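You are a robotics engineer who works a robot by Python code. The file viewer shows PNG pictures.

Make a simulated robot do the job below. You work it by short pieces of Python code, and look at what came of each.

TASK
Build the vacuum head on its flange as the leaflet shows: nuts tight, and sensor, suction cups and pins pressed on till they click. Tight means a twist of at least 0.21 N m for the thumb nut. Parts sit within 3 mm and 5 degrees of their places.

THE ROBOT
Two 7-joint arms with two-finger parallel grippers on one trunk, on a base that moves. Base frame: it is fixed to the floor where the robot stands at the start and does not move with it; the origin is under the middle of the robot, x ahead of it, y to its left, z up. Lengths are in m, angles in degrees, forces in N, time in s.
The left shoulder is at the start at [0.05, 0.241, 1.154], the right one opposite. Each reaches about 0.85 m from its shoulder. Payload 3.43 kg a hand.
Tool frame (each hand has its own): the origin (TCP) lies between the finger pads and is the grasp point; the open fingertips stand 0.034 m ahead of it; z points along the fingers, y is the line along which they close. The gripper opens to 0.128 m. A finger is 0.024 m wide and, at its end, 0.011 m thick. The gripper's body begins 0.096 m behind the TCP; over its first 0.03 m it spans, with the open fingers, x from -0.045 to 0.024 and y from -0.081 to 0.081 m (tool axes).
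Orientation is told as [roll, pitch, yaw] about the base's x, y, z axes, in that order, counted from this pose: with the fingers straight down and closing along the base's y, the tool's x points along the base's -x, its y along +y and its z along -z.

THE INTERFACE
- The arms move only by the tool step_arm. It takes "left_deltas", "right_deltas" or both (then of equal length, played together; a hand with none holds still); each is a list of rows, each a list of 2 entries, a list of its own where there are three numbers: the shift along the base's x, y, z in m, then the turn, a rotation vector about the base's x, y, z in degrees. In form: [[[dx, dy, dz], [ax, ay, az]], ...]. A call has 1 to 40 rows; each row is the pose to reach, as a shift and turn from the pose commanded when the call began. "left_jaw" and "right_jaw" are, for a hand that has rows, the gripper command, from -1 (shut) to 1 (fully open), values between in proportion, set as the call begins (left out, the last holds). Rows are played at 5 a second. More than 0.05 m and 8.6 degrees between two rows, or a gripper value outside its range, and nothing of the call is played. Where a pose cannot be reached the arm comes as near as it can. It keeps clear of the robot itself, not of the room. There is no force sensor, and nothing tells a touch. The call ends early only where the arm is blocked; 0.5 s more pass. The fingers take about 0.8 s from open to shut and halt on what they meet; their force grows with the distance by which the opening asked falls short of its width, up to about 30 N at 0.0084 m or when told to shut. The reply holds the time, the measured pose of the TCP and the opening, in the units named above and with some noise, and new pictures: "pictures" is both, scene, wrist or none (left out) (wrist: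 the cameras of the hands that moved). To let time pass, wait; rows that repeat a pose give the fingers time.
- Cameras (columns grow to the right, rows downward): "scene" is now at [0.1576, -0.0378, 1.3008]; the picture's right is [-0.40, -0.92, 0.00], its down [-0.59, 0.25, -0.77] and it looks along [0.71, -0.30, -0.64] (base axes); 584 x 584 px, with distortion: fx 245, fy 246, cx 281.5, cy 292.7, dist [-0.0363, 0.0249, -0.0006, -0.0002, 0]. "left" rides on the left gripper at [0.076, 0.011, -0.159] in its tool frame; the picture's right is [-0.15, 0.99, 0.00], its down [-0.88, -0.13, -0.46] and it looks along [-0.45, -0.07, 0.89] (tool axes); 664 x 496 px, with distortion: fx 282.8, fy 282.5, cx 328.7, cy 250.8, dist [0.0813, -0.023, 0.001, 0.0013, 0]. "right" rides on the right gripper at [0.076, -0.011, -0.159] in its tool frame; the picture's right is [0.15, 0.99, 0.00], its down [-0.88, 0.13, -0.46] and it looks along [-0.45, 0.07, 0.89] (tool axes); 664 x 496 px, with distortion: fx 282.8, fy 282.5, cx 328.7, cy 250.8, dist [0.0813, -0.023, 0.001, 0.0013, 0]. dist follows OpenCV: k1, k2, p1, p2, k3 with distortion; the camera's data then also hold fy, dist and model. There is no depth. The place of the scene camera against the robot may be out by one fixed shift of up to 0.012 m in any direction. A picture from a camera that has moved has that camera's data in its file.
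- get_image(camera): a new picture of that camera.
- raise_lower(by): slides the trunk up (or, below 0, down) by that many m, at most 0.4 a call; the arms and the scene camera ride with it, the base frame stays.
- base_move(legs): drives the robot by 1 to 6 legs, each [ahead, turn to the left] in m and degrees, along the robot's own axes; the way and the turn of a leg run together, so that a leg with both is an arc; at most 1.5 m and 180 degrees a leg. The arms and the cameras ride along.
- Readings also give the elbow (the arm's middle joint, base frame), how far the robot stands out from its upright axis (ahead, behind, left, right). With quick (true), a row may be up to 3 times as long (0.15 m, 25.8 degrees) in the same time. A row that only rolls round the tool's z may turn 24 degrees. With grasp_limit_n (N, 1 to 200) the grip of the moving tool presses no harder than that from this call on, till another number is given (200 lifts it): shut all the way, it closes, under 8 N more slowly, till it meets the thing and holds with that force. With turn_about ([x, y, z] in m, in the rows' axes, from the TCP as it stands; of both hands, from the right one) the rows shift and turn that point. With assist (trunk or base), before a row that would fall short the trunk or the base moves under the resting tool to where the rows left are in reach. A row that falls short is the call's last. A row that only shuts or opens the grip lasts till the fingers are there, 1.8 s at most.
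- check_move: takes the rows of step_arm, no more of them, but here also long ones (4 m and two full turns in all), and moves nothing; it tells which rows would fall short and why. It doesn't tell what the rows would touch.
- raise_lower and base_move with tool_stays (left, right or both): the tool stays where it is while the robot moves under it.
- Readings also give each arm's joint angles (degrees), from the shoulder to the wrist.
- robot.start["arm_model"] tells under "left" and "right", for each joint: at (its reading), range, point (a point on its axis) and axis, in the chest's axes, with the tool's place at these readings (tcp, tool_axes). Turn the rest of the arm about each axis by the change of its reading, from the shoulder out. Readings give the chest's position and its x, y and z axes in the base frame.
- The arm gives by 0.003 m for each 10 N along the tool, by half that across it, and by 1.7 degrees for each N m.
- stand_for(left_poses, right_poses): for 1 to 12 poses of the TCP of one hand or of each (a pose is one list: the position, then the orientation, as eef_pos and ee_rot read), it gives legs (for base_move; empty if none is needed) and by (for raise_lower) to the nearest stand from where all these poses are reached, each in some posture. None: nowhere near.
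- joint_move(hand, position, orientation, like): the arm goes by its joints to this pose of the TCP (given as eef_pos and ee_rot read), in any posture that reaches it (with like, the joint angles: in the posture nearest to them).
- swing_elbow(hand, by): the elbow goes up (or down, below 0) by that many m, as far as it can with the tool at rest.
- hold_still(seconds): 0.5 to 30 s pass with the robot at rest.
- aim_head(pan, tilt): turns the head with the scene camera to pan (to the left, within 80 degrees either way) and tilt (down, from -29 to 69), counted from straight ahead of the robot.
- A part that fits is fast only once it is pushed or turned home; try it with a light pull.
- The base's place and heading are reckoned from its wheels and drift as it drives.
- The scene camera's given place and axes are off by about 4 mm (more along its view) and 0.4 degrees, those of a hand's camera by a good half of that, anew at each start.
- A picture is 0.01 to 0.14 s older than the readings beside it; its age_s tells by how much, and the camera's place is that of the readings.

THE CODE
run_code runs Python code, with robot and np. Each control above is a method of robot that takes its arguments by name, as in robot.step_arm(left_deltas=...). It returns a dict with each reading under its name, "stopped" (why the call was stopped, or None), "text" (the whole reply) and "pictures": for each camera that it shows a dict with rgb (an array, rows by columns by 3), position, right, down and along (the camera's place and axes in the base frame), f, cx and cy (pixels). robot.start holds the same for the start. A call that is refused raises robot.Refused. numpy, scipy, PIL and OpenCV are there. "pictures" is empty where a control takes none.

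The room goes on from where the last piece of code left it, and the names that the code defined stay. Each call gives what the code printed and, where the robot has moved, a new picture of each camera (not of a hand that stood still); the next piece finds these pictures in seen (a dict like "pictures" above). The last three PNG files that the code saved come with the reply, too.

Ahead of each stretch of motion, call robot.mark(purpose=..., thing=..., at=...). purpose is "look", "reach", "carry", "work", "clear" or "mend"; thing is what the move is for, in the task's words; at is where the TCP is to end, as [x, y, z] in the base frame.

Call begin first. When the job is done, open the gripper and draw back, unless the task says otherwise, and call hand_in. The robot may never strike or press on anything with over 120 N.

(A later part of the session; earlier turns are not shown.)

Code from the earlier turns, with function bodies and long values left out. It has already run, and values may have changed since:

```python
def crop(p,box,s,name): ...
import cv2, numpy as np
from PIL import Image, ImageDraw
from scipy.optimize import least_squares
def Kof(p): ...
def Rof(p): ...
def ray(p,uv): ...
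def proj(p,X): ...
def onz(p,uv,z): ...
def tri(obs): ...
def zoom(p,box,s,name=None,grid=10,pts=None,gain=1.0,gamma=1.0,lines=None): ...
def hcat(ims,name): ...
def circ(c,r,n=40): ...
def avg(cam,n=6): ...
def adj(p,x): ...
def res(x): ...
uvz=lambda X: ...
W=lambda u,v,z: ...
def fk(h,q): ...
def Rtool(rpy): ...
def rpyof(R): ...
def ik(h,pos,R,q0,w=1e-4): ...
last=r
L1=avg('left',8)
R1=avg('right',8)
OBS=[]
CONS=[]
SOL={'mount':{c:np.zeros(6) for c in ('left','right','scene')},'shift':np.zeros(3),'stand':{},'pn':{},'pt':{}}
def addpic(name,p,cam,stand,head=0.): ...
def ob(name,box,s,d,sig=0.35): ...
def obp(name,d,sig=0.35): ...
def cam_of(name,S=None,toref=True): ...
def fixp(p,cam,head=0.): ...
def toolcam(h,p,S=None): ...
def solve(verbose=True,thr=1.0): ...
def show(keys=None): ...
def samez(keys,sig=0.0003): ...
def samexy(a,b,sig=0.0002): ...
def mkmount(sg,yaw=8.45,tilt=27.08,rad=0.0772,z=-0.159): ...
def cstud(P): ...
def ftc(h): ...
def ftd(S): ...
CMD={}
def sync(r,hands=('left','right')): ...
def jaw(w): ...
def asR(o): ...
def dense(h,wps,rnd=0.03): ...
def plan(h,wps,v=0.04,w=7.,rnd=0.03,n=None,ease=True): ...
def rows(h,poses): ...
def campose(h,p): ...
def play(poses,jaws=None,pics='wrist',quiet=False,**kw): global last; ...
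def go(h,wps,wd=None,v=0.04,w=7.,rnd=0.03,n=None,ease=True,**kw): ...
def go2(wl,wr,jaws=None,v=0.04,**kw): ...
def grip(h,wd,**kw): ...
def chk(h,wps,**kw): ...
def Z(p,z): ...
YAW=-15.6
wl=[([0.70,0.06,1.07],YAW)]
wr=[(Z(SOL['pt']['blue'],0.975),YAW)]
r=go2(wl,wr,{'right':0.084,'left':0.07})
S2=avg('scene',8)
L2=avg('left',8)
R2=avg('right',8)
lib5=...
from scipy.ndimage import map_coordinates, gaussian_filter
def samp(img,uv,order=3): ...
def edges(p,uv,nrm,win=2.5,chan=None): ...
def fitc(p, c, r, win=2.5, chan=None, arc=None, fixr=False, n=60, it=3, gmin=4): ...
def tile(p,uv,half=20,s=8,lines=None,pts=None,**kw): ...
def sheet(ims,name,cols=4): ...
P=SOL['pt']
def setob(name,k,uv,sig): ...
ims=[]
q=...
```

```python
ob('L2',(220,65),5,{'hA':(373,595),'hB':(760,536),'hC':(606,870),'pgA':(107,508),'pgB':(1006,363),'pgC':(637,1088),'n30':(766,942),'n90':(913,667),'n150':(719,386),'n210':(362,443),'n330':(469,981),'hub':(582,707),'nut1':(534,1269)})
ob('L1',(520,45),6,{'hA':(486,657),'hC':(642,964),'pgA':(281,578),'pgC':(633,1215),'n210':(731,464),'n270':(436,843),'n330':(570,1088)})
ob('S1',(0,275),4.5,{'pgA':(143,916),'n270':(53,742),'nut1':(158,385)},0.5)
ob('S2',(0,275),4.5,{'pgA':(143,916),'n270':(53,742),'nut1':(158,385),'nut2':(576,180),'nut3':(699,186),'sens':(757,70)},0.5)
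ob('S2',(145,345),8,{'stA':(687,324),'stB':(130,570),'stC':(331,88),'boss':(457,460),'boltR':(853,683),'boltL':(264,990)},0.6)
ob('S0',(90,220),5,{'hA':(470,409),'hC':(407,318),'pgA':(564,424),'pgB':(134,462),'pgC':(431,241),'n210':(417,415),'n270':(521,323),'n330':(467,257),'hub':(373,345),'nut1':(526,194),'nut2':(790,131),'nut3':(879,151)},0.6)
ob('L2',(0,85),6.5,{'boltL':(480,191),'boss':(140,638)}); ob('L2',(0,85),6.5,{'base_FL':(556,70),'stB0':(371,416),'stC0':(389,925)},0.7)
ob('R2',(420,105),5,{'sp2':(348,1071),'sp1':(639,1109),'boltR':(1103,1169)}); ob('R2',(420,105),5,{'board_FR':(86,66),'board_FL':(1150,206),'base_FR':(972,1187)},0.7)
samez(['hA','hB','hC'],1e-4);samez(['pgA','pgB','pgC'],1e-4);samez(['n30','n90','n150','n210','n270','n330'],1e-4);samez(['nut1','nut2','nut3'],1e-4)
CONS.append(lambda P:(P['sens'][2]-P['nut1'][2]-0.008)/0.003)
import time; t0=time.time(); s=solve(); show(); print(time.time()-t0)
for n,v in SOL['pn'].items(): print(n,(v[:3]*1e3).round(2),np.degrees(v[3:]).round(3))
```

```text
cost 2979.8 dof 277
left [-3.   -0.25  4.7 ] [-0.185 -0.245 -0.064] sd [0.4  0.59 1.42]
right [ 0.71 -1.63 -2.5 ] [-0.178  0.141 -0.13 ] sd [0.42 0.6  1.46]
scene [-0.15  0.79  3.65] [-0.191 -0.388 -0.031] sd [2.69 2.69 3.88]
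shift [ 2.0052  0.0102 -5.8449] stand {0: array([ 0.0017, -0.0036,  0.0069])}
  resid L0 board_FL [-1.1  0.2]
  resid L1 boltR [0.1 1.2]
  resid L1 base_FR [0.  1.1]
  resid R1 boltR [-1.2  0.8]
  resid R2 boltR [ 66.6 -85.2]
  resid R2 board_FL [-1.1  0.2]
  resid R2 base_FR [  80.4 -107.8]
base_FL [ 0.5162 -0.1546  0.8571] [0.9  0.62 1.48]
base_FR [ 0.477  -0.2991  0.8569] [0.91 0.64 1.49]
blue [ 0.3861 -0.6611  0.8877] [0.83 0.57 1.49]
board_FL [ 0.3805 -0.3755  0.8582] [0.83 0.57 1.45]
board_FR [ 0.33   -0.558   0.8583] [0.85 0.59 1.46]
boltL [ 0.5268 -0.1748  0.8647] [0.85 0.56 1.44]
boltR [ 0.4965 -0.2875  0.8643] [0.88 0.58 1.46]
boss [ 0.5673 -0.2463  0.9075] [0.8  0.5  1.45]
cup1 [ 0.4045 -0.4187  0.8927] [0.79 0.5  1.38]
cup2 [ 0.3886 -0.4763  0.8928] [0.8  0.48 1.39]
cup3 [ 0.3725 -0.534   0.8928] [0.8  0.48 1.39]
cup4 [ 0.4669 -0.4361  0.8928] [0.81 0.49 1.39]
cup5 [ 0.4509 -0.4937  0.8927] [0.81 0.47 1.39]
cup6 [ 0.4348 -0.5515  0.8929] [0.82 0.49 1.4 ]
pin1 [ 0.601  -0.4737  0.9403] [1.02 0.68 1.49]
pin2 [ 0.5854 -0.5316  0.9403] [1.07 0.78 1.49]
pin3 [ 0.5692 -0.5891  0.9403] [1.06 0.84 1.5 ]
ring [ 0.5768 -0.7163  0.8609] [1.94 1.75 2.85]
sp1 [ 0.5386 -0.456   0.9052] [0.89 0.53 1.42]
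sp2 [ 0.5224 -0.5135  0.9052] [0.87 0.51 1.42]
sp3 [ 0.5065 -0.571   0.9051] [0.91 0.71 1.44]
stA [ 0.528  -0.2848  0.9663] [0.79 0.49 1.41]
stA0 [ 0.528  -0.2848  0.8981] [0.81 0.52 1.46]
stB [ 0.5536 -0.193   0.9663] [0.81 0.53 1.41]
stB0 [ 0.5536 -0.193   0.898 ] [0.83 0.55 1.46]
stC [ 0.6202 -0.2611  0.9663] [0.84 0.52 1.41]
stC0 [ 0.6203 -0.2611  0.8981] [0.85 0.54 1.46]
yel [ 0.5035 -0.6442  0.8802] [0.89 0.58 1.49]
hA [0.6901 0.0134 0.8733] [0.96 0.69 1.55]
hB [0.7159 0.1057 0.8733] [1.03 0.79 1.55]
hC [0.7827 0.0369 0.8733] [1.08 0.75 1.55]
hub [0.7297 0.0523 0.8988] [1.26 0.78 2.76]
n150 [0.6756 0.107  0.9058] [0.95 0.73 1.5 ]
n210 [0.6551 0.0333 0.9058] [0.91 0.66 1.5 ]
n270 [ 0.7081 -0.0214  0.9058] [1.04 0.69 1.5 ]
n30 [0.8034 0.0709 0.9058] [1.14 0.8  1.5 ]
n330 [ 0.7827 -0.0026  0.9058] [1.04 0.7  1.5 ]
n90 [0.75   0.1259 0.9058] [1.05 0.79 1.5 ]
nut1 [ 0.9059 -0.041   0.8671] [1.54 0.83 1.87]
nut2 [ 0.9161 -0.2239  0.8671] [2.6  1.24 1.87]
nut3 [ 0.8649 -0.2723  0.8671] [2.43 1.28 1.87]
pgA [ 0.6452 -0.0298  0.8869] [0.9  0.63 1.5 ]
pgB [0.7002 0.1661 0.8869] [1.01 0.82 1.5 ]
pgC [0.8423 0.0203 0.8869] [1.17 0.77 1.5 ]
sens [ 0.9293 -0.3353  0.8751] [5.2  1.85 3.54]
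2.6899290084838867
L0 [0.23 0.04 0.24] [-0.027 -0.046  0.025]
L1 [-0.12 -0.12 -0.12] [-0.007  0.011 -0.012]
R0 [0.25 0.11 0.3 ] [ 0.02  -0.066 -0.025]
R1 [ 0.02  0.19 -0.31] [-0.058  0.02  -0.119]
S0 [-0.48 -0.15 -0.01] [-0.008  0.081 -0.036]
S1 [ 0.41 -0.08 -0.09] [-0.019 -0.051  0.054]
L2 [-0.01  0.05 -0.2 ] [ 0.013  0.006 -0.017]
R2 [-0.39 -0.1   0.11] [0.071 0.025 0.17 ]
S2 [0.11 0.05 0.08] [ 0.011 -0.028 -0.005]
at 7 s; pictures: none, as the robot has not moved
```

```python
OBS[:]=[o for o in OBS if not(o[0]=='R2' and o[1] in('boltR','base_FR'))]
s=solve(); show(['blue','yel','ring','boss','stA','stB','stC','stA0','board_FL','base_FL','sp1','sp2','sp3','cup1','pin1','hA','hB','hC','hub'])
for n,v in SOL['pn'].items(): print(n,(v[:3]*1e3).round(2),np.degrees(v[3:]).round(3))
# table height from the foot of the housing and of the filter
def footz(q,c,r,z0,half=55,win=1.5,chan=None):
    best=None; z=z0
    for it in range(4):
        d=np.array(c)-q['position']; a0=np.arctan2(d[1],d[0]); t=a0+np.pi+np.radians(np.linspace(-half,half,25))
        e=np.c_[np.cos(t),np.sin(t),0*t]; X=Z(c,z)+r*e; uv=proj(q,X); T=proj(q,X+1e-4*np.c_[-e[:,1],e[:,0],0*t])-uv
        N=np.c_[T[:,1],-T[:,0]]; N/=np.linalg.norm(N,axis=1)[:,None]; N*=np.sign(((proj(q,X+1e-4*e)-uv)*N).sum(1))[:,None]
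        E,g=edges(q,uv,N,win,chan); dz=((proj(q,X+[0,0,1e-3])-uv)*N).sum(1)/1e-3
        z+=np.median((((E-uv)*N).sum(1)/dz)[g>0])
    return z,E
for n in ('R0','L1','S1','R2'):
    q=cam_of(n); f=fitc(q,P['blue'],0.028); print(n,'blue r',f['r'],'foot',footz(q,f['c'],f['r'],0.852)[0])
    if n!='R0':
        f=fitc(q,P['yel'],0.0105); print(n,'yel r',f['r'],'foot',footz(q,f['c'],f['r'],0.852,chan=[0,0,-1])[0])
f=fitc(cam_of('R2'),P['blue'],0.0118); print('pocket',f['r'],f['c'])
f=fitc(cam_of('L1'),P['boss'],0.0075); print('boss',f['r'],f['c'])
f=fitc(cam_of('L1'),Z(P['boss'],P['stA0'][2]),0.075); print('flange',f['r'],f['c'])
```

```text
cost 135.1 dof 273
left [-3.2  -0.17  4.72] [-0.179 -0.182 -0.09 ] sd [0.4  0.59 1.43]
right [ 0.94 -1.8  -2.69] [-0.224  0.07  -0.059] sd [0.41 0.6  1.46]
scene [-0.18  0.77  3.73] [-0.212 -0.433  0.021] sd [2.69 2.69 3.88]
shift [ 2.1513  0.0292 -5.8408] stand {0: array([ 0.0023, -0.003 ,  0.006 ])}
blue [ 0.3867 -0.6618  0.886 ] [0.83 0.57 1.49]
yel [ 0.5047 -0.645   0.8785] [0.89 0.58 1.49]
ring [ 0.5783 -0.7174  0.8593] [1.95 1.76 2.86]
boss [ 0.5675 -0.2459  0.9081] [0.8  0.5  1.45]
stA [ 0.5283 -0.2844  0.9666] [0.79 0.49 1.41]
stB [ 0.5538 -0.1927  0.9666] [0.81 0.53 1.41]
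stC [ 0.6205 -0.2607  0.9666] [0.84 0.52 1.41]
stA0 [ 0.5283 -0.2844  0.8986] [0.81 0.52 1.46]
board_FL [ 0.3813 -0.3753  0.857 ] [0.83 0.56 1.45]
base_FL [ 0.5164 -0.1543  0.8583] [0.9  0.62 1.47]
sp1 [ 0.5399 -0.4564  0.9039] [0.89 0.53 1.42]
sp2 [ 0.5236 -0.5139  0.9039] [0.87 0.51 1.42]
sp3 [ 0.5074 -0.5713  0.9039] [0.91 0.71 1.44]
cup1 [ 0.4053 -0.4187  0.8915] [0.79 0.49 1.38]
pin1 [ 0.602  -0.4736  0.9396] [1.02 0.68 1.49]
hA [0.6898 0.0135 0.8746] [0.96 0.68 1.55]
hB [0.7154 0.1056 0.8746] [1.03 0.79 1.55]
hC [0.7821 0.0371 0.8746] [1.08 0.74 1.55]
hub [0.7292 0.0523 0.9001] [1.26 0.77 2.75]
L0 [ 0.27 -0.03  0.16] [-0.015 -0.052  0.017]
L1 [ 0.11  0.05 -0.23] [ 0.014 -0.012  0.007]
R0 [0.22 0.26 0.26] [ 0.063 -0.06   0.002]
R1 [-0.21 -0.04  0.11] [-0.009  0.011 -0.052]
S0 [-0.48 -0.23  0.01] [-0.015  0.073 -0.049]
S1 [ 0.44 -0.04 -0.12] [-0.015 -0.053  0.065]
L2 [-0.14 -0.05 -0.02] [-0.012  0.027 -0.02 ]
R2 [-0.3  -0.01 -0.25] [-0.028  0.038  0.062]
S2 [0.1  0.09 0.08] [ 0.019 -0.023 -0.003]
R0 blue r 0.027656396985604483 foot 0.852303949248782
L1 blue r 0.02792627658601916 foot 0.8524099480632863
L1 yel r 0.010727968634629555 foot 0.8530985597464442
S1 blue r 0.027970721919641756 foot 0.8527680704570457
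S1 yel r 0.010299758630531008 foot 0.8521376451937369
R2 blue r 0.02780188297698529 foot 0.8512726813626482
R2 yel r 0.010673025120866653 foot 0.8532881550792164
pocket 0.011979477479726343 [ 0.3858 -0.6618  0.886 ]
boss 0.006419779099668128 [ 0.5672 -0.246   0.9081]
flange 0.0732270128839076 [ 0.5638 -0.245   0.8986]
at 7 s; pictures: none, as the robot has not moved
```

```python
ZT=0.8522
tg=Z(P['blue'],0.8955)+[0,0.001,0]
robot.mark(purpose='reach',thing='blue housing',at=list(tg))
r=go('right',[(tg,YAW)],v=0.03)
R3=avg('right',4)
r=grip('right',0.0)
R4=avg('right',6)
```

```text
right t=8.5 cmd [ 0.3867 -0.6608  0.8955] err [-1.   0.6  0.1] rot [0.1, 0.2, -15.6] w 0.0836 camerr [ 1.17 -0.03  1.05] [0.19 0.09 0.13]
right t=10.0 cmd [ 0.3867 -0.6608  0.8955] err [-0.8  0.8  0.3] rot [0.1, 0.2, -15.6] w 0.0 camerr [1.44 0.12 1.19] [0.17 0.06 0.13]
at 10 s; pictures: scene, right
```

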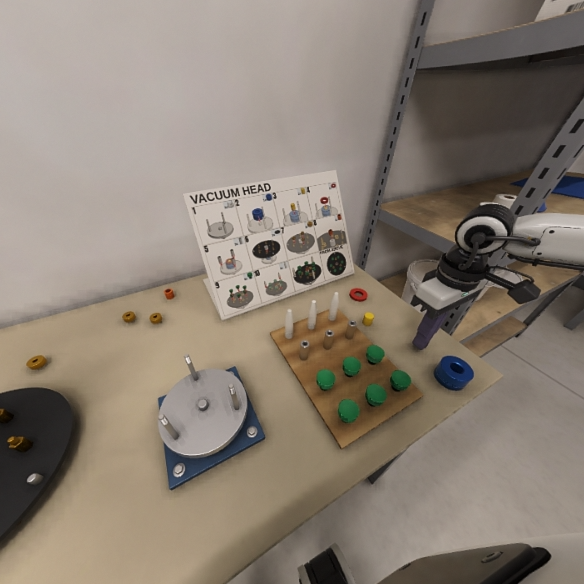

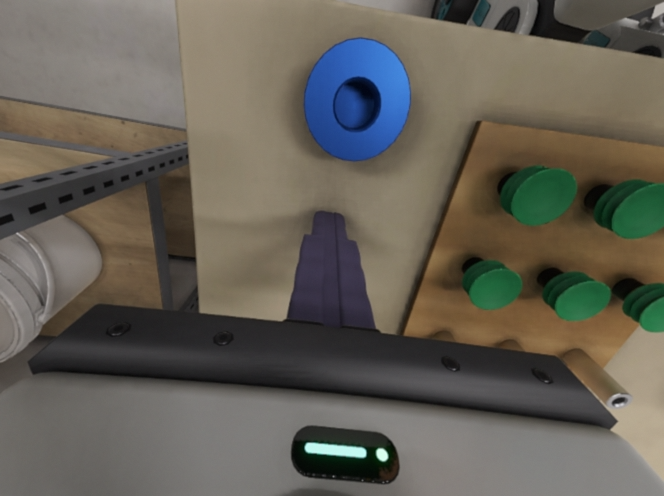

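```python
addpic('R3',R3,'right',1); addpic('R4',R4,'right',1)
q=cam_of('R3')
f=fitc(q,P['blue'],0.028,arc=[(0,40),(180,40)]); print(f['c'],f['r'])
tp,tR=campose('right',R3); print(tp, tR.T@(f['c']-tp))
zoom(q,(220,130,450,340),5.5,'a.png',lines=[f['E']],gamma=.7)
q=cam_of('R4'); c=onz(q,(357,103),0.886); f=fitc(q,c,0.028,win=4); print(f['c'],f['r'],uvz(f['c']))
zoom(q,(270,20,400,340),4,'b.png',lines=[f['E']],gamma=.7)
```

```text
[ 0.4058 -0.6812  0.886 ] 0.0021443834781938284
[ 0.3879 -0.6608  0.8966] [-0.0228 -0.0149  0.0105]
[ 0.3121 -0.6355  0.886 ] 0.02770883632664994 [ 0.4783 -0.522   0.886 ]
at 10 s; pictures: a.png, b.png
```

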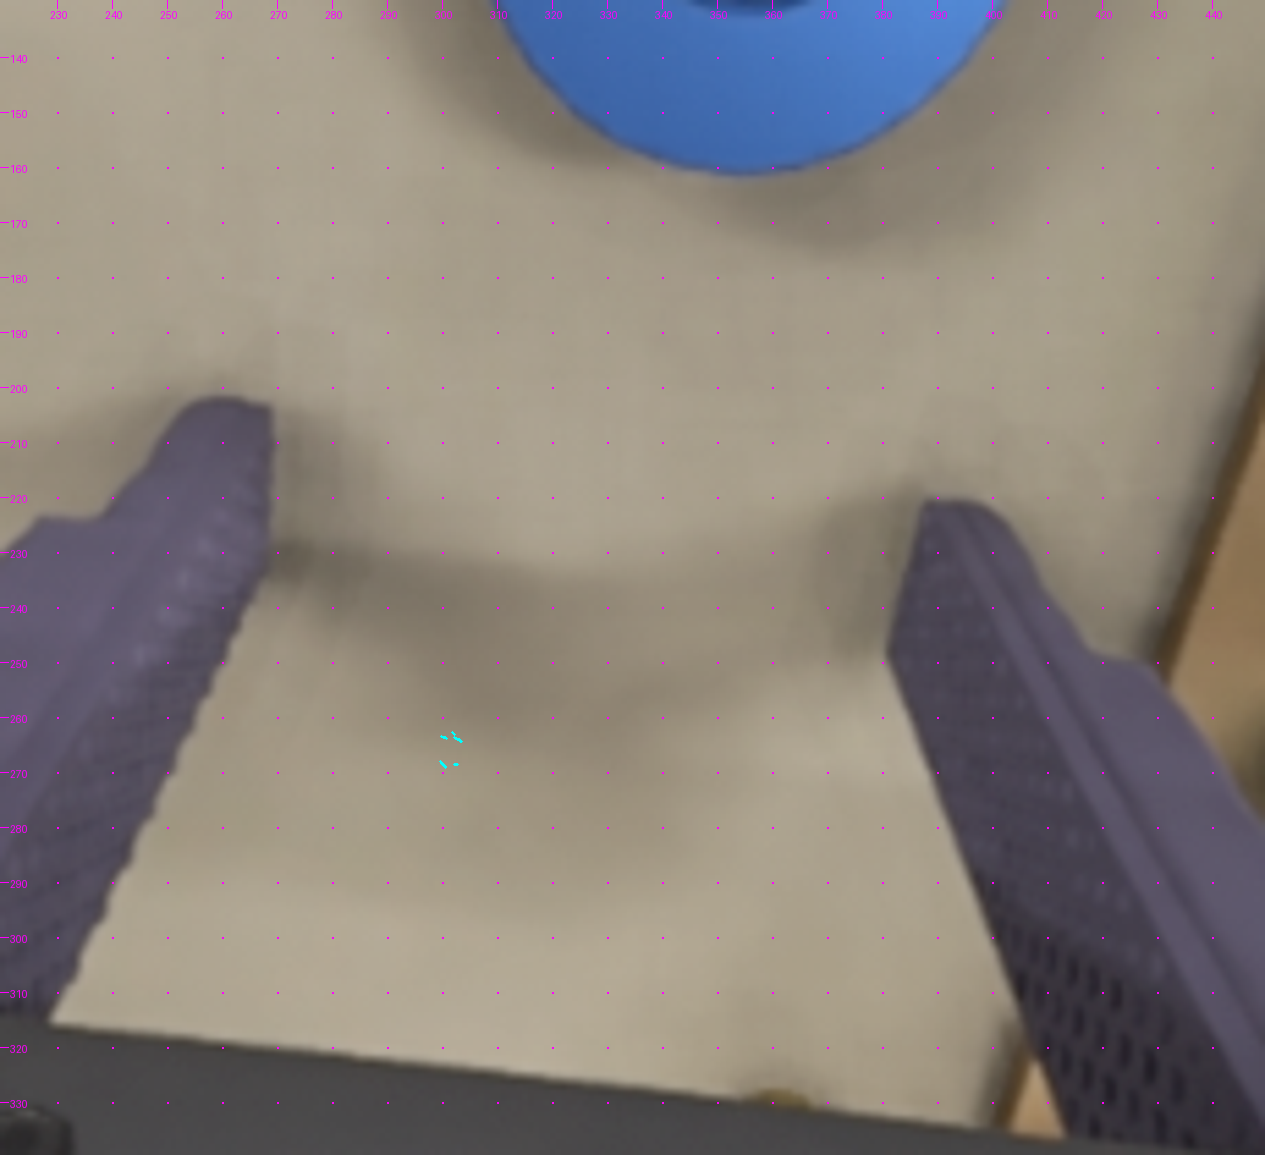

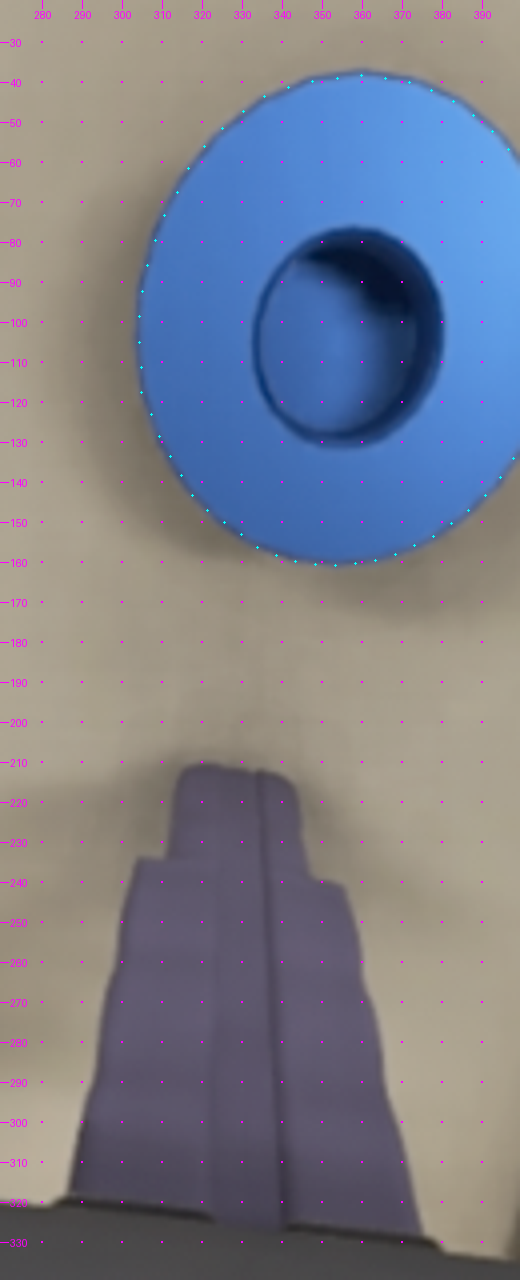

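```python
BL=f['c'].copy()
tg=Z(BL,0.8955)+[-0.0005,0,0]
chk('right',[(tg,YAW-8)])
robot.mark(purpose='mend',thing='blue housing',at=list(tg))
r=grip('right',0.088,pics='none')
r=go('right',[(tg,YAW-8)],v=0.025); print(r['right_joint angles'])
R5=avg('right',4); q=fixp(R5,'right')
f=fitc(q,BL,0.028,win=4,arc=[(0,50),(180,50)]); tp,tR=campose('right',R5); print(f['c'],f['r'],tR.T@(f['c']-tp))
```

```text
every row is in reach
right t=11.0 cmd [ 0.3867 -0.6608  0.8955] err [-0.8  0.8  0.3] rot [0.1, 0.2, -15.6] w 0.0875
right t=12.6 cmd [ 0.3116 -0.6355  0.8955] err [-1.5  0.1  1.1] rot [-0.1, -0.1, -23.4] w 0.0875 camerr [ 0.68 -0.83  0.9 ] [-0.13 -0.04  0.15]
[-36.6, 67.0, 43.8, 127.9, -101.9, 104.9, -155.2]
[ 0.3119 -0.6359  0.886 ] 0.02797605049414695 [0.0005 0.0003 0.0104]
at 13 s; pictures: scene, right
```

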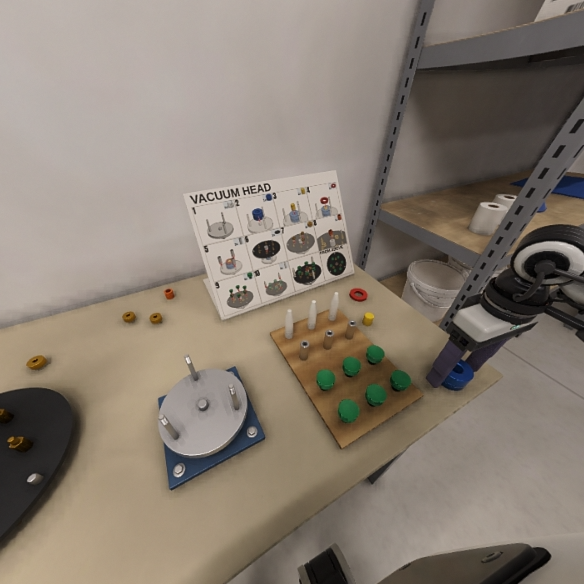

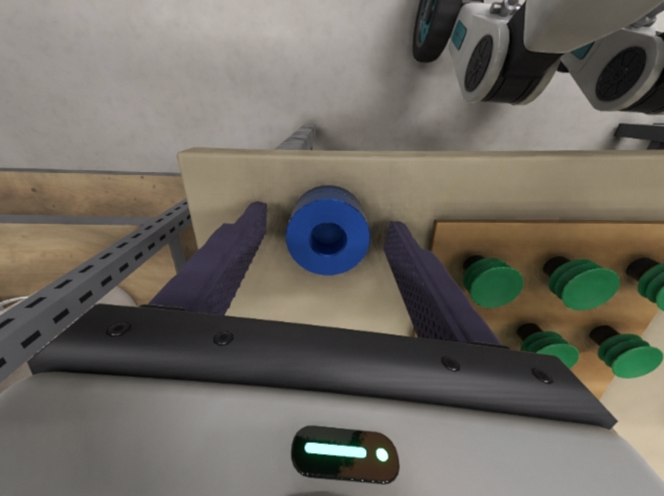

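```python
r=grip('right',0.0)
R6=avg('right',4)
def inhand(h,p,ct,r0,**kw):
    # circle square to the tool axis, fitted in the tool frame
    q=toolcam(h,p); return fitc(q,ct,r0,**kw),q
f,q=inhand('right',R6,[0,0,0.0104],0.028,win=3,arc=[(0,50),(180,50)]); print(f['c'],f['r'])
assert 0.05<r['right_gripper_width']<0.058
C=P['boss']
robot.mark(purpose='carry',thing='blue housing',at=[C[0],C[1],0.942])
p0=CMD['right'][0]
wp=[(p0+[0.004,0.006,0.075],None),([0.49,-0.36,1.035],YAW),(Z(C,1.028),YAW)]
r=go('right',wp,rnd=0.06); print(r['right_joint angles'])
R7=avg('right',6); addpic('R7',R7,'right',1)
f,q=inhand('right',R7,[0,0,0.0104],0.028,win=3,arc=[(0,50),(180,50)]); print(f['c'],f['r'])
q=cam_of('R7'); zoom(q,(220,90,450,300),5.5,'a.png',pts=proj(q,list(P.values())),lines=[f['E']])
```

```text
right t=13.8 cmd [ 0.3116 -0.6355  0.8955] err [-1.4  0.1  1.2] rot [-0.1, 0.0, -23.6] w 0.0545 camerr [ 0.34 -0.09  1.05] [-0.03  0.04 -0.12]
[ 0.0006 -0.0001  0.0104] 0.027919336235653045
right t=17.2 cmd [ 0.5675 -0.2459  1.028 ] err [-64.8 -91.7   4. ] rot [0.0, -0.1, -15.8] w 0.0545 camerr [-62.59 -92.39   4.68] [-0.06 -0.27 -0.19]
[-66.6, 146.6, 86.9, 116.5, -68.3, 90.0, -101.5]
[ 0.0002 -0.0002  0.0104] 0.027590868678944912
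at 17 s; pictures: scene, right, a.png
```

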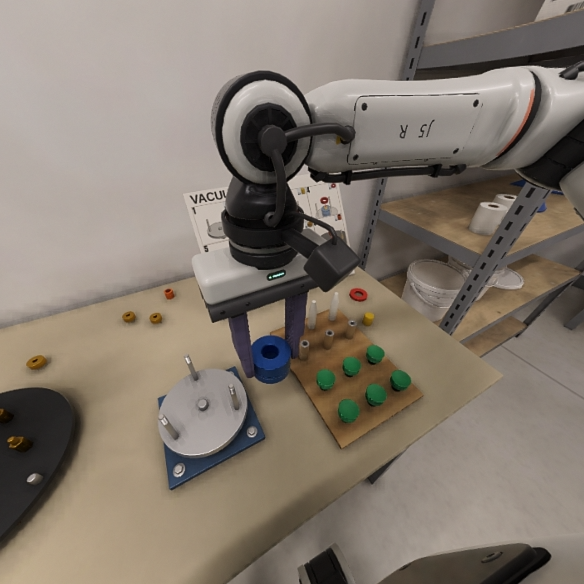

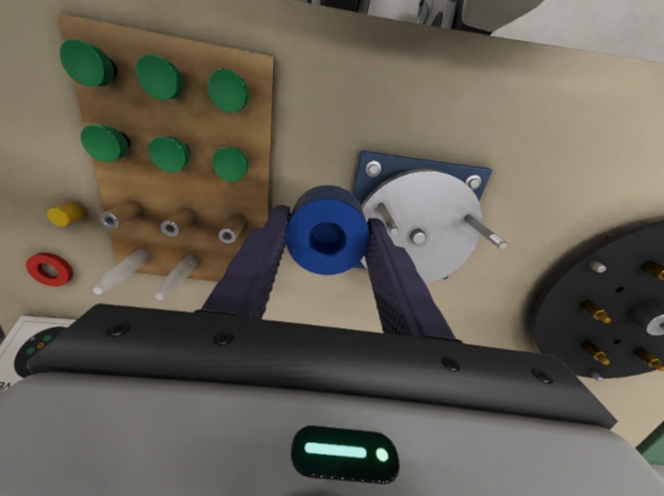

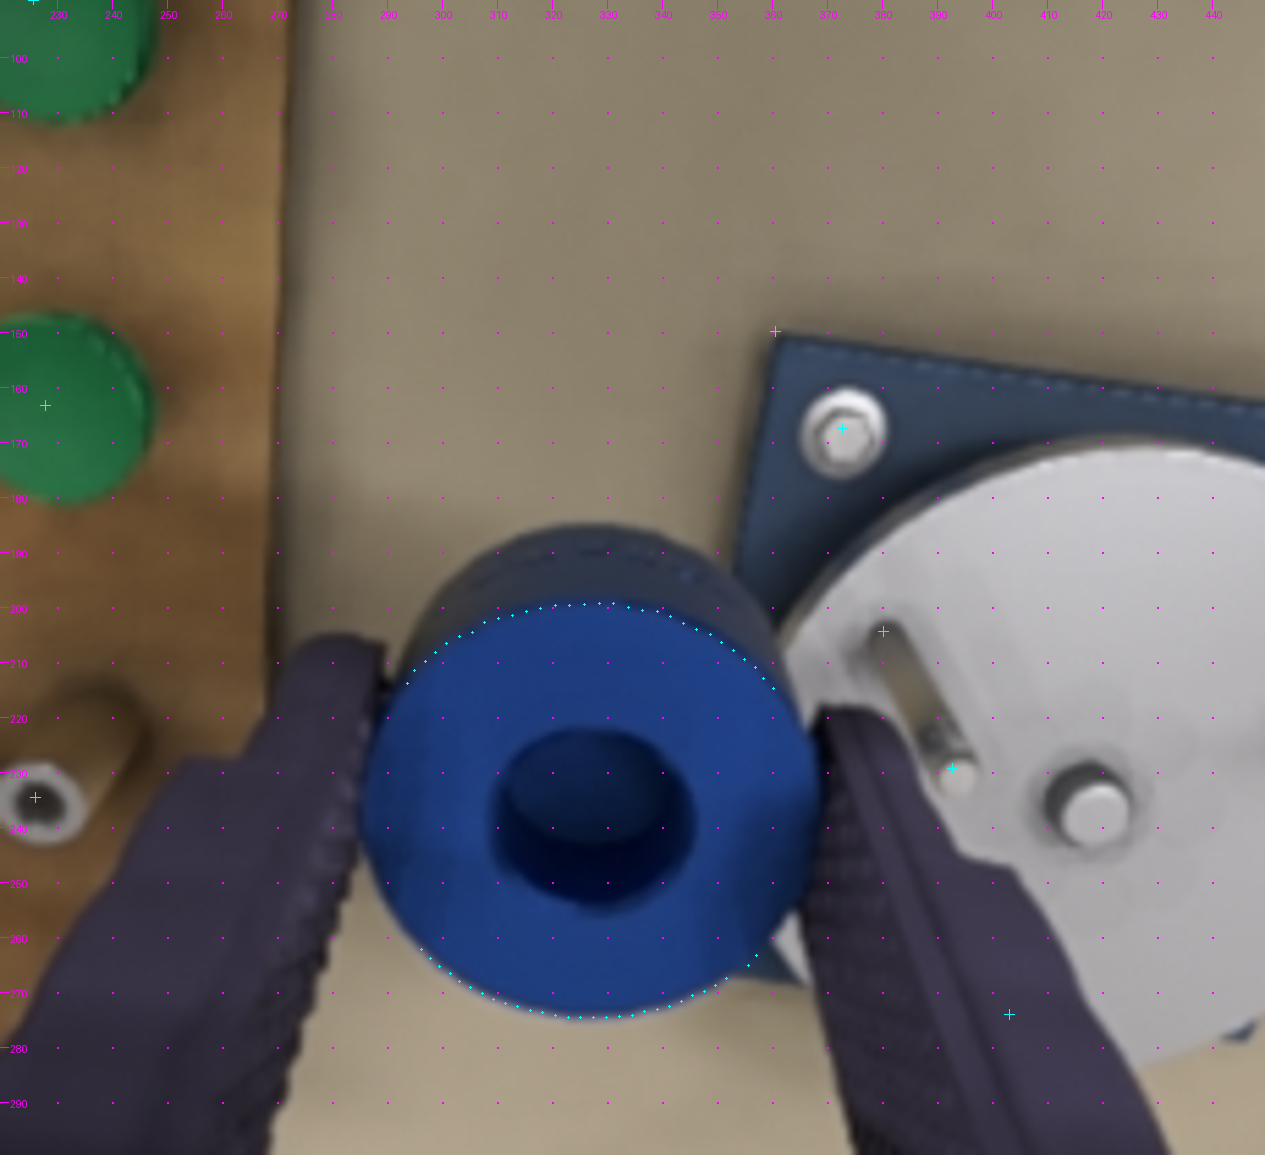

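```python
print(r['text']); print({k:v for k,v in r.items() if k not in('pictures','text')})
CMD['right']=campose('right',R7)
chk('right',[(Z(C,1.028),YAW)])
chest=np.array(r['chest position']); CR=np.array(r['chest axes']).T
print(CR)
q=np.array(r['right_joint angles']); p,R,pts,_=fk('right',q); print(chest+CR@p, chest+CR.T@p)
```

```text
time: 17.2
left_eef_pos: [0.6997, 0.062, 1.0681]
left_ee_rot: [-0.1, 0.1, -15.8]
left_gripper_width: 0.0703
left_joint angles: [141.8, 62.5, -126.1, 105.9, -66.0, 95.3, -138.7]
left_elbow: [0.5241, 0.3002, 1.2664]
right_eef_pos: [0.5027, -0.3376, 1.032]
right_ee_rot: [0.0, -0.1, -15.8]
right_gripper_width: 0.0545
right_joint angles: [-66.6, 146.6, 86.9, 116.5, -68.3, 90.0, -101.5]
right_elbow: [0.3489, -0.5954, 1.2605]
right hand out of reach, approached as far as the arm can: row 13 (row 13: joint 1, 2 at its end (1 is at the shoulder); short by 0.039 m and 0.0 degrees)
right joints allow a turn about the tool's z of: [270.0, -70.0]
trunk travel left (down, up): [-0.325, 0.076]
robot x, y, heading: [0.2034, -0.1257, -19.5]
stands out: [0.453, 0.28, 0.58, 0.453]
chest position: [0.2021, -0.1223, 1.1535]
chest axes: [[0.9405, -0.3397, -0.0002], [0.3397, 0.9405, -0.0001], [0.0002, 0.0, 1.0]]
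head pan, tilt: [-23.3, 39.7]
{'stopped': None, 'time': 17.2, 'left_eef_pos': [0.6997, 0.062, 1.0681], 'left_ee_rot': [-0.1, 0.1, -15.8], 'left_gripper_width': 0.0703, 'left_joint angles': [141.8, 62.5, -126.1, 105.9, -66.0, 95.3, -138.7], 'left_elbow': [0.5241, 0.3002, 1.2664], 'right_eef_pos': [0.5027, -0.3376, 1.032], 'right_ee_rot': [0.0, -0.1, -15.8], 'right_gripper_width': 0.0545, 'right_joint angles': [-66.6, 146.6, 86.9, 116.5, -68.3, 90.0, -101.5], 'right_elbow': [0.3489, -0.5954, 1.2605], 'right hand out of reach, approached as far as the arm can': 'row 13 (row 13: joint 1, 2 at its end (1 is at the shoulder); short by 0.039 m and 0.0 degrees)', "right joints allow a turn about the tool's z of": [270.0, -70.0], 'trunk travel left (down, up)': [-0.325, 0.076], 'robot x, y, heading': [0.2034, -0.1257, -19.5], 'stands out': [0.453, 0.28, 0.58, 0.453], 'chest position': [0.2021, -0.1223, 1.1535], 'chest axes': [[0.9405, -0.3397, -0.0002], [0.3397, 0.9405, -0.0001], [0.0002, 0.0, 1.0]], 'head pan, tilt': [-23.3, 39.7]}
right hand would fall short: row 1, 2, 3, 4, 5 (row 1: joint 1, 2 at its end (1 is at the shoulder); short by 0.015 m and 0.0 degrees; another posture of the arm reaches the last pose; with assist the robot looks for a place from which the rows are in reach)
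[[ 0.9405  0.3397  0.0002]
 [-0.3397  0.9405  0.    ]
 [-0.0002 -0.0001  1.    ]]
[ 0.5029 -0.3367  1.032 ] [ 0.5705 -0.095   1.0321]
at 17 s; pictures: scene
```

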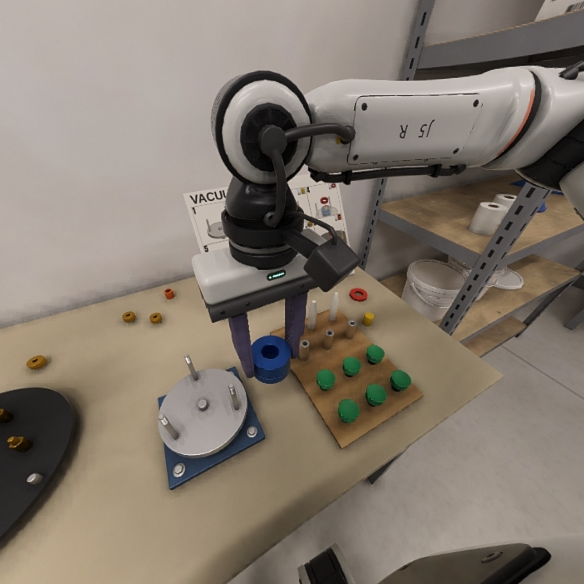

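```python
def chestof(r): return np.array(r['chest position']),np.array(r['chest axes']).T
def ikb(h,pos,R,q0,r=None):
    c,CR=chestof(r or last); return ik(h,CR.T@(np.array(pos)-c),CR.T@asR(R),np.array(q0,float))
def fkb(h,q,r=None):
    c,CR=chestof(r or last); p,R,pts,_=fk(h,q); return c+CR@p,CR@R,c+pts@CR.T
qa=np.array(last['right_joint angles'])
for z in (1.04,1.08):
  for q0 in ([100,10,-95,90,-60,80,-70],[120,10,-100,90,-40,90,-70],[140,0,-108,83,-39,84,-70]):
    qb,e=ikb('right',Z(C,z),YAW,q0); print(z,qb.round(0),round(e,5),fkb('right',qb)[2][3])
qb,e=ikb('right',Z(C,1.04),YAW,[115,10,-100,90,-50,90,-70])
for t in np.linspace(0,1,11):
    p,R,pts=fkb('right',qa+(qb-qa)*t); print(round(t,1),p,uvz(p),R[:,2].round(2),uvz(pts[3]))
```

```text
1.04 [ 111.   12.  -91.   97.  -69.   91. -100.] 0.0 [ 0.4204 -0.5078  1.2644]
1.04 [ 119.   12. -100.   97.  -62.   84. -103.] 0.0 [ 0.4069 -0.4989  1.2998]
1.04 [ 127.   10. -109.   97.  -54.   77. -108.] 0.0 [ 0.3913 -0.4823  1.3345]
1.08 [ 114.   12.  -88.   93.  -66.   95. -101.] 0.0 [ 0.4157 -0.5029  1.2803]
1.08 [ 122.   12.  -97.   93.  -59.   88. -105.] 0.0 [ 0.3998 -0.4954  1.3138]
1.08 [ 130.   10. -106.   93.  -51.   82. -110.] 0.0 [ 0.3823 -0.4807  1.3461]
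0.0 [ 0.5029 -0.3367  1.032 ] [ 0.5773 -0.1816  1.032 ] [ 0.  0. -1.] [ 0.5015 -0.4731  1.2597]
0.1 [ 0.5084 -0.4627  1.0656] [ 0.6181 -0.301   1.0656] [ 0.07 -0.11 -0.99] [ 0.4235 -0.5278  1.298 ]
0.2 [ 0.4783 -0.5611  1.0899] [ 0.6169 -0.4039  1.0899] [ 0.13 -0.08 -0.99] [ 0.3421 -0.5711  1.2916]
0.3 [ 0.4442 -0.6167  1.0837] [ 0.5998 -0.4668  1.0837] [ 0.22  0.04 -0.97] [ 0.2819 -0.6005  1.245 ]
0.4 [ 0.4382 -0.6246  1.0543] [ 0.5962 -0.4761  1.0543] [ 0.32  0.24 -0.92] [ 0.2616 -0.6141  1.1756]
0.5 [ 0.4694 -0.587   1.0275] [ 0.6156 -0.4312  1.0275] [ 0.37  0.45 -0.81] [ 0.2873 -0.6106  1.1085]
0.6 [ 0.5194 -0.5115  1.0237] [ 0.6423 -0.3447  1.0237] [ 0.32  0.62 -0.71] [ 0.3504 -0.59    1.0682]
0.7 [ 0.5585 -0.4138  1.0403] [ 0.6523 -0.24    1.0403] [ 0.18  0.7  -0.69] [ 0.4302 -0.5528  1.0704]
0.8 [ 0.5706 -0.3186  1.0558] [ 0.6372 -0.1452  1.0558] [ 0.02  0.63 -0.78] [ 0.501  -0.501   1.1169]
0.9 [ 0.5654 -0.2552  1.0528] [ 0.6143 -0.0858  1.0528] [-0.06  0.38 -0.92] [ 0.5407 -0.4378  1.1957]
1.0 [ 0.5675 -0.2459  1.04  ] [ 0.6138 -0.0763  1.04  ] [ 0.  0. -1.] [ 0.5376 -0.367   1.2854]
at 17 s; pictures: none, as the robot has not moved
```

```python
robot.mark(purpose='carry',thing='blue housing',at=[C[0],C[1],0.942])
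r=robot.joint_move(hand='right',position=[float(C[0]),float(C[1]),1.045],orientation=[0,0,YAW],like=[115,12,-95,97,-65,88,-101]); print(r['text']); last=r
CMD['right']=(np.array([C[0],C[1],1.045]),asR(YAW))
R8=avg('right',6); addpic('R8',R8,'right',1); print(campose('right',R8)[0],rpyof(campose('right',R8)[1]))
f,q=inhand('right',R8,[0,0,0.0104],0.028,win=3,arc=[(0,50),(180,50)]); print(f['c'],f['r'])
q=cam_of('R8'); zoom(q,(240,90,430,290),6,'a.png',pts=proj(q,list(P.values())),lines=[f['E']])
q=cam_of('R7'); zoom(q,(350,140,520,290),7,'b.png',pts=proj(q,list(P.values())))
q=cam_of('R7'); zoom(q,(20,195,260,310),5.5,'c.png',pts=proj(q,list(P.values())))
```

```text
Traceback (most recent call last):
  File "code27", line 3, in <module>
    r=robot.joint_move(hand='right',position=[float(C[0]),float(C[1]),1.045],orientation=[0,0,YAW],like=[115,12,-95,97,-65,88,-101]); print(r['text']); last=r
Refused: it found no way there; nothing moved
at 17 s; pictures: scene
```

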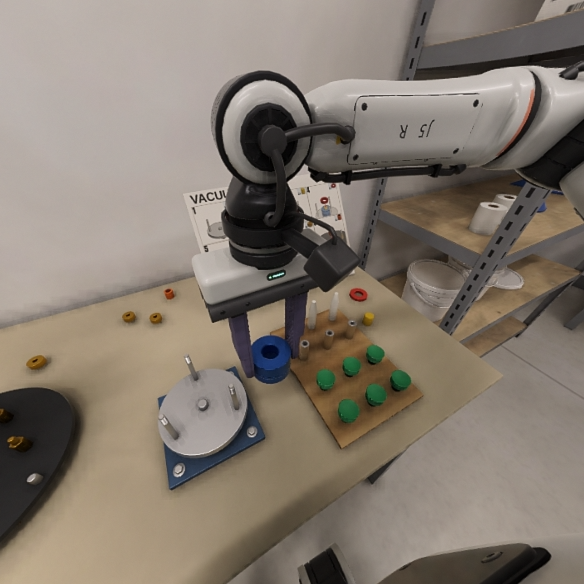

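```python
p0=fkb('right',qa)[0]
def pathdev(qa,qb):
    X=np.array([fkb('right',qa+(qb-qa)*t)[0] for t in np.linspace(0,1,15)])
    a,b=X[0],X[-1]; t=np.clip((X-a)@(b-a)/((b-a)@(b-a)+1e-12),0,1)
    return np.linalg.norm(X-a-t[:,None]*(b-a),axis=1).max(), min(a[2],b[2])-X[:,2].min(), np.linalg.norm(np.diff(X,axis=0),axis=1).sum()
out=[]
for tgt in [Z(C,1.045),Z(C,1.12),[0.53,-0.30,1.05],[0.50,-0.36,1.05],[0.50,-0.42,1.05],[0.47,-0.46,1.05],[0.55,-0.42,1.05],[0.55,-0.48,1.05],[0.43,-0.42,1.05]]:
    best=[]
    for q0 in ([70,20,-60,100,-100,110,-90],[90,20,-75,100,-85,100,-95],[115,20,-95,97,-65,88,-101],[140,20,-120,97,-45,70,-120],[165,20,-140,97,-20,60,-140]):
        qb,e=ikb('right',tgt,YAW,q0)
        if e<1e-3: best.append((np.round(pathdev(qa,qb),3).tolist(),qb.round(0).tolist()))
    print(tgt); [print('   ',b) for b in best]
```

```text
[ 0.5675 -0.2459  1.045 ]
    ([0.335, 0.064, 0.882], [89.0, 8.0, -66.0, 96.0, -88.0, 114.0, -96.0])
    ([0.324, 0.046, 0.844], [97.0, 10.0, -74.0, 96.0, -81.0, 106.0, -96.0])
    ([0.302, 0.009, 0.772], [115.0, 12.0, -95.0, 96.0, -66.0, 88.0, -102.0])
    ([0.269, 0.0, 0.788], [136.0, 6.0, -119.0, 96.0, -43.0, 70.0, -115.0])
    ([0.244, 0.0, 0.871], [151.0, -6.0, -136.0, 96.0, -19.0, 60.0, -133.0])
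[ 0.5675 -0.2459  1.12  ]
    ([0.334, 0.007, 0.869], [103.0, 7.0, -67.0, 89.0, -77.0, 114.0, -98.0])
    ([0.333, 0.006, 0.866], [103.0, 8.0, -68.0, 89.0, -76.0, 113.0, -98.0])
    ([0.312, 0.0, 0.783], [121.0, 11.0, -90.0, 89.0, -59.0, 96.0, -105.0])
    ([0.283, 0.0, 0.757], [141.0, 7.0, -115.0, 89.0, -38.0, 81.0, -119.0])
    ([0.258, 0.0, 0.807], [156.0, -3.0, -134.0, 89.0, -16.0, 72.0, -135.0])
[0.53, -0.3, 1.05]
    ([0.316, 0.039, 0.755], [90.0, 20.0, -65.0, 108.0, -82.0, 114.0, -94.0])
    ([0.308, 0.028, 0.731], [96.0, 22.0, -72.0, 108.0, -78.0, 108.0, -96.0])
    ([0.29, 0.0, 0.673], [117.0, 24.0, -94.0, 108.0, -65.0, 89.0, -102.0])
    ([0.26, 0.0, 0.706], [140.0, 17.0, -121.0, 108.0, -45.0, 69.0, -116.0])
    ([0.235, 0.0, 0.805], [156.0, 4.0, -140.0, 108.0, -21.0, 58.0, -135.0])
[0.5, -0.36, 1.05]
    ([0.283, 0.02, 0.652], [92.0, 33.0, -66.0, 116.0, -77.0, 112.0, -99.0])
    ([0.28, 0.017, 0.644], [95.0, 34.0, -69.0, 116.0, -76.0, 109.0, -100.0])
    ([0.262, 0.0, 0.596], [117.0, 37.0, -95.0, 116.0, -65.0, 91.0, -106.0])
    ([0.237, 0.0, 0.64], [144.0, 29.0, -125.0, 116.0, -49.0, 71.0, -119.0])
    ([0.215, 0.0, 0.712], [156.0, 18.0, -140.0, 116.0, -33.0, 60.0, -133.0])
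[0.5, -0.42, 1.05]
    ([0.24, 0.018, 0.626], [89.0, 42.0, -63.0, 115.0, -79.0, 114.0, -109.0])
    ([0.238, 0.015, 0.618], [94.0, 44.0, -68.0, 115.0, -77.0, 111.0, -110.0])
    ([0.224, 0.003, 0.582], [117.0, 46.0, -96.0, 115.0, -68.0, 94.0, -116.0])
    ([0.198, 0.0, 0.613], [144.0, 37.0, -130.0, 115.0, -52.0, 75.0, -127.0])
    ([0.182, 0.0, 0.655], [153.0, 30.0, -141.0, 115.0, -44.0, 67.0, -134.0])
[0.47, -0.46, 1.05]
    ([0.192, 0.008, 0.573], [89.0, 52.0, -62.0, 119.0, -76.0, 114.0, -115.0])
    ([0.19, 0.007, 0.569], [93.0, 53.0, -66.0, 119.0, -75.0, 112.0, -115.0])
    ([0.184, 0.002, 0.552], [118.0, 56.0, -96.0, 119.0, -68.0, 97.0, -120.0])
    ([0.162, 0.0, 0.586], [148.0, 47.0, -133.0, 119.0, -56.0, 78.0, -130.0])
    ([0.145, 0.0, 0.627], [158.0, 39.0, -146.0, 119.0, -48.0, 70.0, -137.0])
[0.55, -0.42, 1.05]
    ([0.284, 0.032, 0.706], [90.0, 36.0, -65.0, 104.0, -84.0, 114.0, -115.0])
    ([0.28, 0.029, 0.693], [94.0, 38.0, -71.0, 104.0, -81.0, 110.0, -116.0])
    ([0.26, 0.016, 0.643], [115.0, 39.0, -97.0, 104.0, -69.0, 94.0, -120.0])
    ([0.23, 0.003, 0.656], [139.0, 31.0, -129.0, 104.0, -52.0, 75.0, -131.0])
    ([0.212, 0.004, 0.697], [147.0, 24.0, -141.0, 104.0, -41.0, 67.0, -139.0])
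[0.55, -0.48, 1.05]
    ([0.252, 0.028, 0.692], [90.0, 43.0, -66.0, 101.0, -85.0, 114.0, -126.0])
    ([0.248, 0.026, 0.683], [94.0, 44.0, -71.0, 101.0, -83.0, 111.0, -126.0])
    ([0.23, 0.023, 0.645], [115.0, 46.0, -99.0, 101.0, -71.0, 96.0, -130.0])
    ([0.199, 0.02, 0.657], [139.0, 37.0, -132.0, 101.0, -54.0, 78.0, -139.0])
    ([0.18, 0.02, 0.694], [147.0, 29.0, -146.0, 101.0, -43.0, 69.0, -147.0])
[0.43, -0.42, 1.05]
    ([0.187, 0.002, 0.534], [88.0, 50.0, -58.0, 129.0, -71.0, 114.0, -102.0])
    ([0.187, 0.0, 0.529], [94.0, 52.0, -64.0, 129.0, -69.0, 110.0, -103.0])
    ([0.184, 0.0, 0.519], [120.0, 55.0, -93.0, 129.0, -64.0, 96.0, -110.0])
    ([0.171, 0.0, 0.568], [152.0, 47.0, -130.0, 129.0, -53.0, 77.0, -121.0])
    ([0.152, 0.0, 0.627], [165.0, 36.0, -146.0, 129.0, -43.0, 66.0, -132.0])
at 17 s; pictures: none, as the robot has not moved
```

```python
tgt=[0.465,-0.465,1.05]
robot.mark(purpose='mend',thing='blue housing (change the arm posture)',at=tgt)
r=robot.joint_move(hand='right',position=tgt,orientation=[0,0,YAW],like=[122,56,-100,119,-66,95,-120]); print(r['text']); last=r
CMD['right']=(np.array(tgt),asR(YAW))
R8=avg('right',6); addpic('R8',R8,'right',1); print(campose('right',R8)[0],rpyof(campose('right',R8)[1]))
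f,q=inhand('right',R8,[0,0,0.0104],0.028,win=3,arc=[(0,50),(180,50)]); print(f['c'],f['r'])
chk('right',[(Z(C,1.028),YAW),(Z(C,0.942),YAW)])
q=cam_of('R7'); zoom(q,(350,140,520,290),7,'b.png',pts=proj(q,list(P.values())))
q=cam_of('R7'); zoom(q,(20,195,260,310),5.5,'c.png',pts=proj(q,list(P.values())))
```

```text
Traceback (most recent call last):
  File "code29", line 4, in <module>
    r=robot.joint_move(hand='right',position=tgt,orientation=[0,0,YAW],like=[122,56,-100,119,-66,95,-120]); print(r['text']); last=r
Refused: it found no way there; nothing moved
at 17 s; pictures: scene
```

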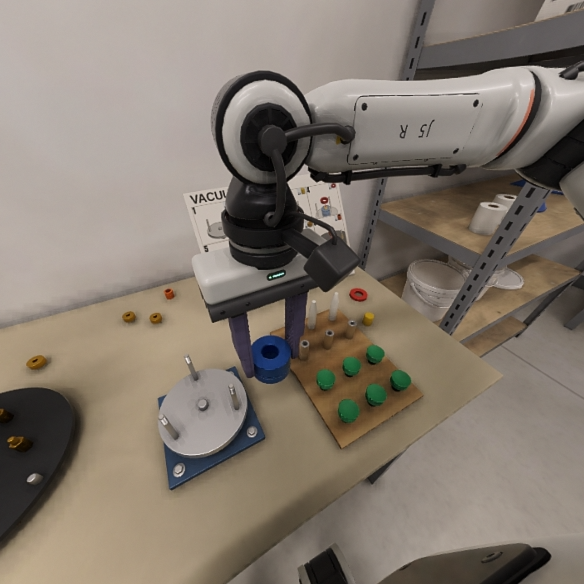

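```python
def pathdev(qa,qb,h='right'):
    Fs=[fkb(h,qa+(qb-qa)*t) for t in np.linspace(0,1,15)]; X=np.array([f[0] for f in Fs])
    a,b=X[0],X[-1]; t=np.clip((X-a)@(b-a)/((b-a)@(b-a)+1e-12),0,1)
    return np.linalg.norm(X-a-t[:,None]*(b-a),axis=1).max(), min(a[2],b[2])-X[:,2].min(), np.linalg.norm(np.diff(X,axis=0),axis=1).sum(), max(np.degrees(np.arccos(min(1,-f[1][2,2]))) for f in Fs), min(uvz(f[0])[1] for f in Fs),max(uvz(f[0])[0] for f in Fs)
cands=[]
for tgt in [[0.465,-0.465,1.05],[0.44,-0.50,1.05],[0.42,-0.54,1.05],[0.40,-0.58,1.05],[0.38,-0.55,1.05]]:
    print(tgt)
    for q0 in ([70,60,-50,120,-80,110,-120],[100,60,-80,120,-75,100,-120],[130,60,-110,120,-65,90,-120],[155,50,-135,120,-55,80,-130]):
        qb,e=ikb('right',tgt,YAW,q0)
        if e<1e-3: d=pathdev(qa,qb); print('  ',np.round(d,3),qb.round(0)); cands.append((tgt,qb,d))
import inspect
print([a for a in dir(robot) if not a.startswith('_')])
```

```text
[0.465, -0.465, 1.05]
   [ 0.186  0.007  0.566 14.811 -0.495  0.607] [  89.   54.  -62.  120.  -76.  114. -115.]
   [ 0.181  0.003  0.555 16.16  -0.49   0.607] [ 104.   57.  -79.  120.  -72.  105. -118.]
   [ 0.175  0.001  0.55  23.003 -0.486  0.608] [ 127.   56. -106.  120.  -66.   93. -123.]
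   [ 0.155  0.     0.587 33.333 -0.467  0.606] [ 150.   47. -135.  120.  -55.   78. -131.]
[0.44, -0.5, 1.05]
   [ 0.15   0.     0.534 16.109 -0.499  0.605] [  88.   62.  -61.  122.  -75.  114. -122.]
   [ 0.15   0.     0.535 16.406 -0.499  0.606] [ 103.   65.  -78.  122.  -72.  107. -124.]
   [ 0.148  0.001  0.543 19.07  -0.497  0.606] [ 131.   64. -110.  122.  -66.   95. -128.]
   [ 0.13   0.003  0.578 27.929 -0.481  0.605] [ 154.   56. -139.  122.  -58.   82. -135.]
[0.42, -0.54, 1.05]
   [ 0.12   0.     0.521 18.085 -0.511  0.606] [  88.   70.  -60.  121.  -75.  114. -130.]
   [ 0.125  0.     0.53  18.397 -0.513  0.606] [ 103.   72.  -78.  121.  -73.  109. -132.]
   [ 0.126  0.004  0.557 18.375 -0.515  0.607] [ 139.   71. -118.  121.  -68.   98. -136.]
   [ 0.118  0.008  0.577 21.285 -0.511  0.606] [ 154.   66. -137.  121.  -64.   91. -139.]
[0.4, -0.58, 1.05]
   [ 0.099  0.     0.519 19.924 -0.528  0.607] [  87.   78.  -60.  119.  -76.  114. -140.]
   [ 0.105  0.     0.537 20.584 -0.534  0.608] [ 103.   79.  -77.  119.  -75.  111. -141.]
   [ 0.113  0.001  0.571 20.782 -0.541  0.608] [ 133.   78. -111.  119.  -72.  105. -143.]
   [ 0.11   0.009  0.599 20.402 -0.538  0.608] [ 157.   75. -138.  119.  -69.   98. -145.]
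[0.38, -0.55, 1.05]
   [ 0.095  0.     0.489 19.543 -0.505  0.601] [  85.   79.  -56.  126.  -72.  114. -133.]
   [ 0.104  0.     0.512 20.525 -0.513  0.602] [ 104.   80.  -76.  126.  -71.  110. -134.]
   [ 0.117  0.     0.563 21.224 -0.526  0.603] [ 146.   79. -122.  126.  -68.  103. -137.]
   [ 0.114  0.004  0.584 20.812 -0.525  0.603] [ 163.   76. -141.  126.  -66.   98. -139.]
['Refused', 'start']
at 17 s; pictures: none, as the robot has not moved
```

```python
done=False
for tgt,qb,d in cands:
    if not 95<qb[0]<145: continue
    try:
        robot.mark(purpose='mend',thing='blue housing (change the arm posture)',at=tgt)
        r=robot.joint_move(hand='right',position=tgt,orientation=[0,0,YAW],like=[float(a) for a in qb]); done=True; break
    except robot.Refused as e: print(tgt,qb.round(0),e)
if done:
    print(r['text']); last=r
    CMD['right']=(np.array(tgt),asR(YAW))
    R8=avg('right',6); addpic('R8',R8,'right',1); print(campose('right',R8)[0],rpyof(campose('right',R8)[1]))
    f,q=inhand('right',R8,[0,0,0.0104],0.028,win=3,arc=[(0,50),(180,50)]); print(f['c'],f['r'])
    chk('right',[(Z(C,1.028),YAW),(Z(C,0.942),YAW)])
q=cam_of('R7'); zoom(q,(350,140,520,290),7,'b.png',pts=proj(q,list(P.values())))
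q=cam_of('R7'); zoom(q,(20,195,260,310),5.5,'c.png',pts=proj(q,list(P.values())))
```

```text
[0.465, -0.465, 1.05] [ 104.   57.  -79.  120.  -72.  105. -118.] it found no way there; nothing moved
[0.465, -0.465, 1.05] [ 127.   56. -106.  120.  -66.   93. -123.] it found no way there; nothing moved
[0.44, -0.5, 1.05] [ 103.   65.  -78.  122.  -72.  107. -124.] it found no way there; nothing moved
[0.44, -0.5, 1.05] [ 131.   64. -110.  122.  -66.   95. -128.] it found no way there; nothing moved
[0.42, -0.54, 1.05] [ 103.   72.  -78.  121.  -73.  109. -132.] it found no way there; nothing moved
[0.42, -0.54, 1.05] [ 139.   71. -118.  121.  -68.   98. -136.] it found no way there; nothing moved
time: 23.7
left_eef_pos: [0.6995, 0.0619, 1.0683]
left_ee_rot: [-0.1, 0.2, -15.8]
left_gripper_width: 0.0703
left_joint angles: [142.5, 62.2, -126.9, 105.8, -65.6, 95.1, -138.9]
left_elbow: [0.5234, 0.3026, 1.2712]
right_eef_pos: [0.3996, -0.5791, 1.0508]
right_ee_rot: [-0.1, 0.0, -15.6]
right_gripper_width: 0.0545
right_joint angles: [99.3, 78.6, -73.0, 119.5, -74.7, 111.7, -140.2]
right_elbow: [0.1387, -0.6766, 1.1718]
trunk travel left (down, up): [-0.325, 0.076]
robot x, y, heading: [0.2034, -0.1257, -19.5]
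stands out: [0.453, 0.28, 0.579, 0.606]
chest position: [0.2027, -0.1235, 1.1511]
chest axes: [[0.9405, -0.3397, 0.0], [0.3397, 0.9405, 0.0001], [0.0, -0.0001, 1.0]]
head pan, tilt: [-23.3, 39.7]
[ 0.3998 -0.5808  1.0502] [  0.0144   0.0821 -15.6321]
[ 0.0006 -0.0001  0.0104] 0.02787261563416901
every row is in reach
at 24 s; pictures: scene, right, b.png, c.png
```

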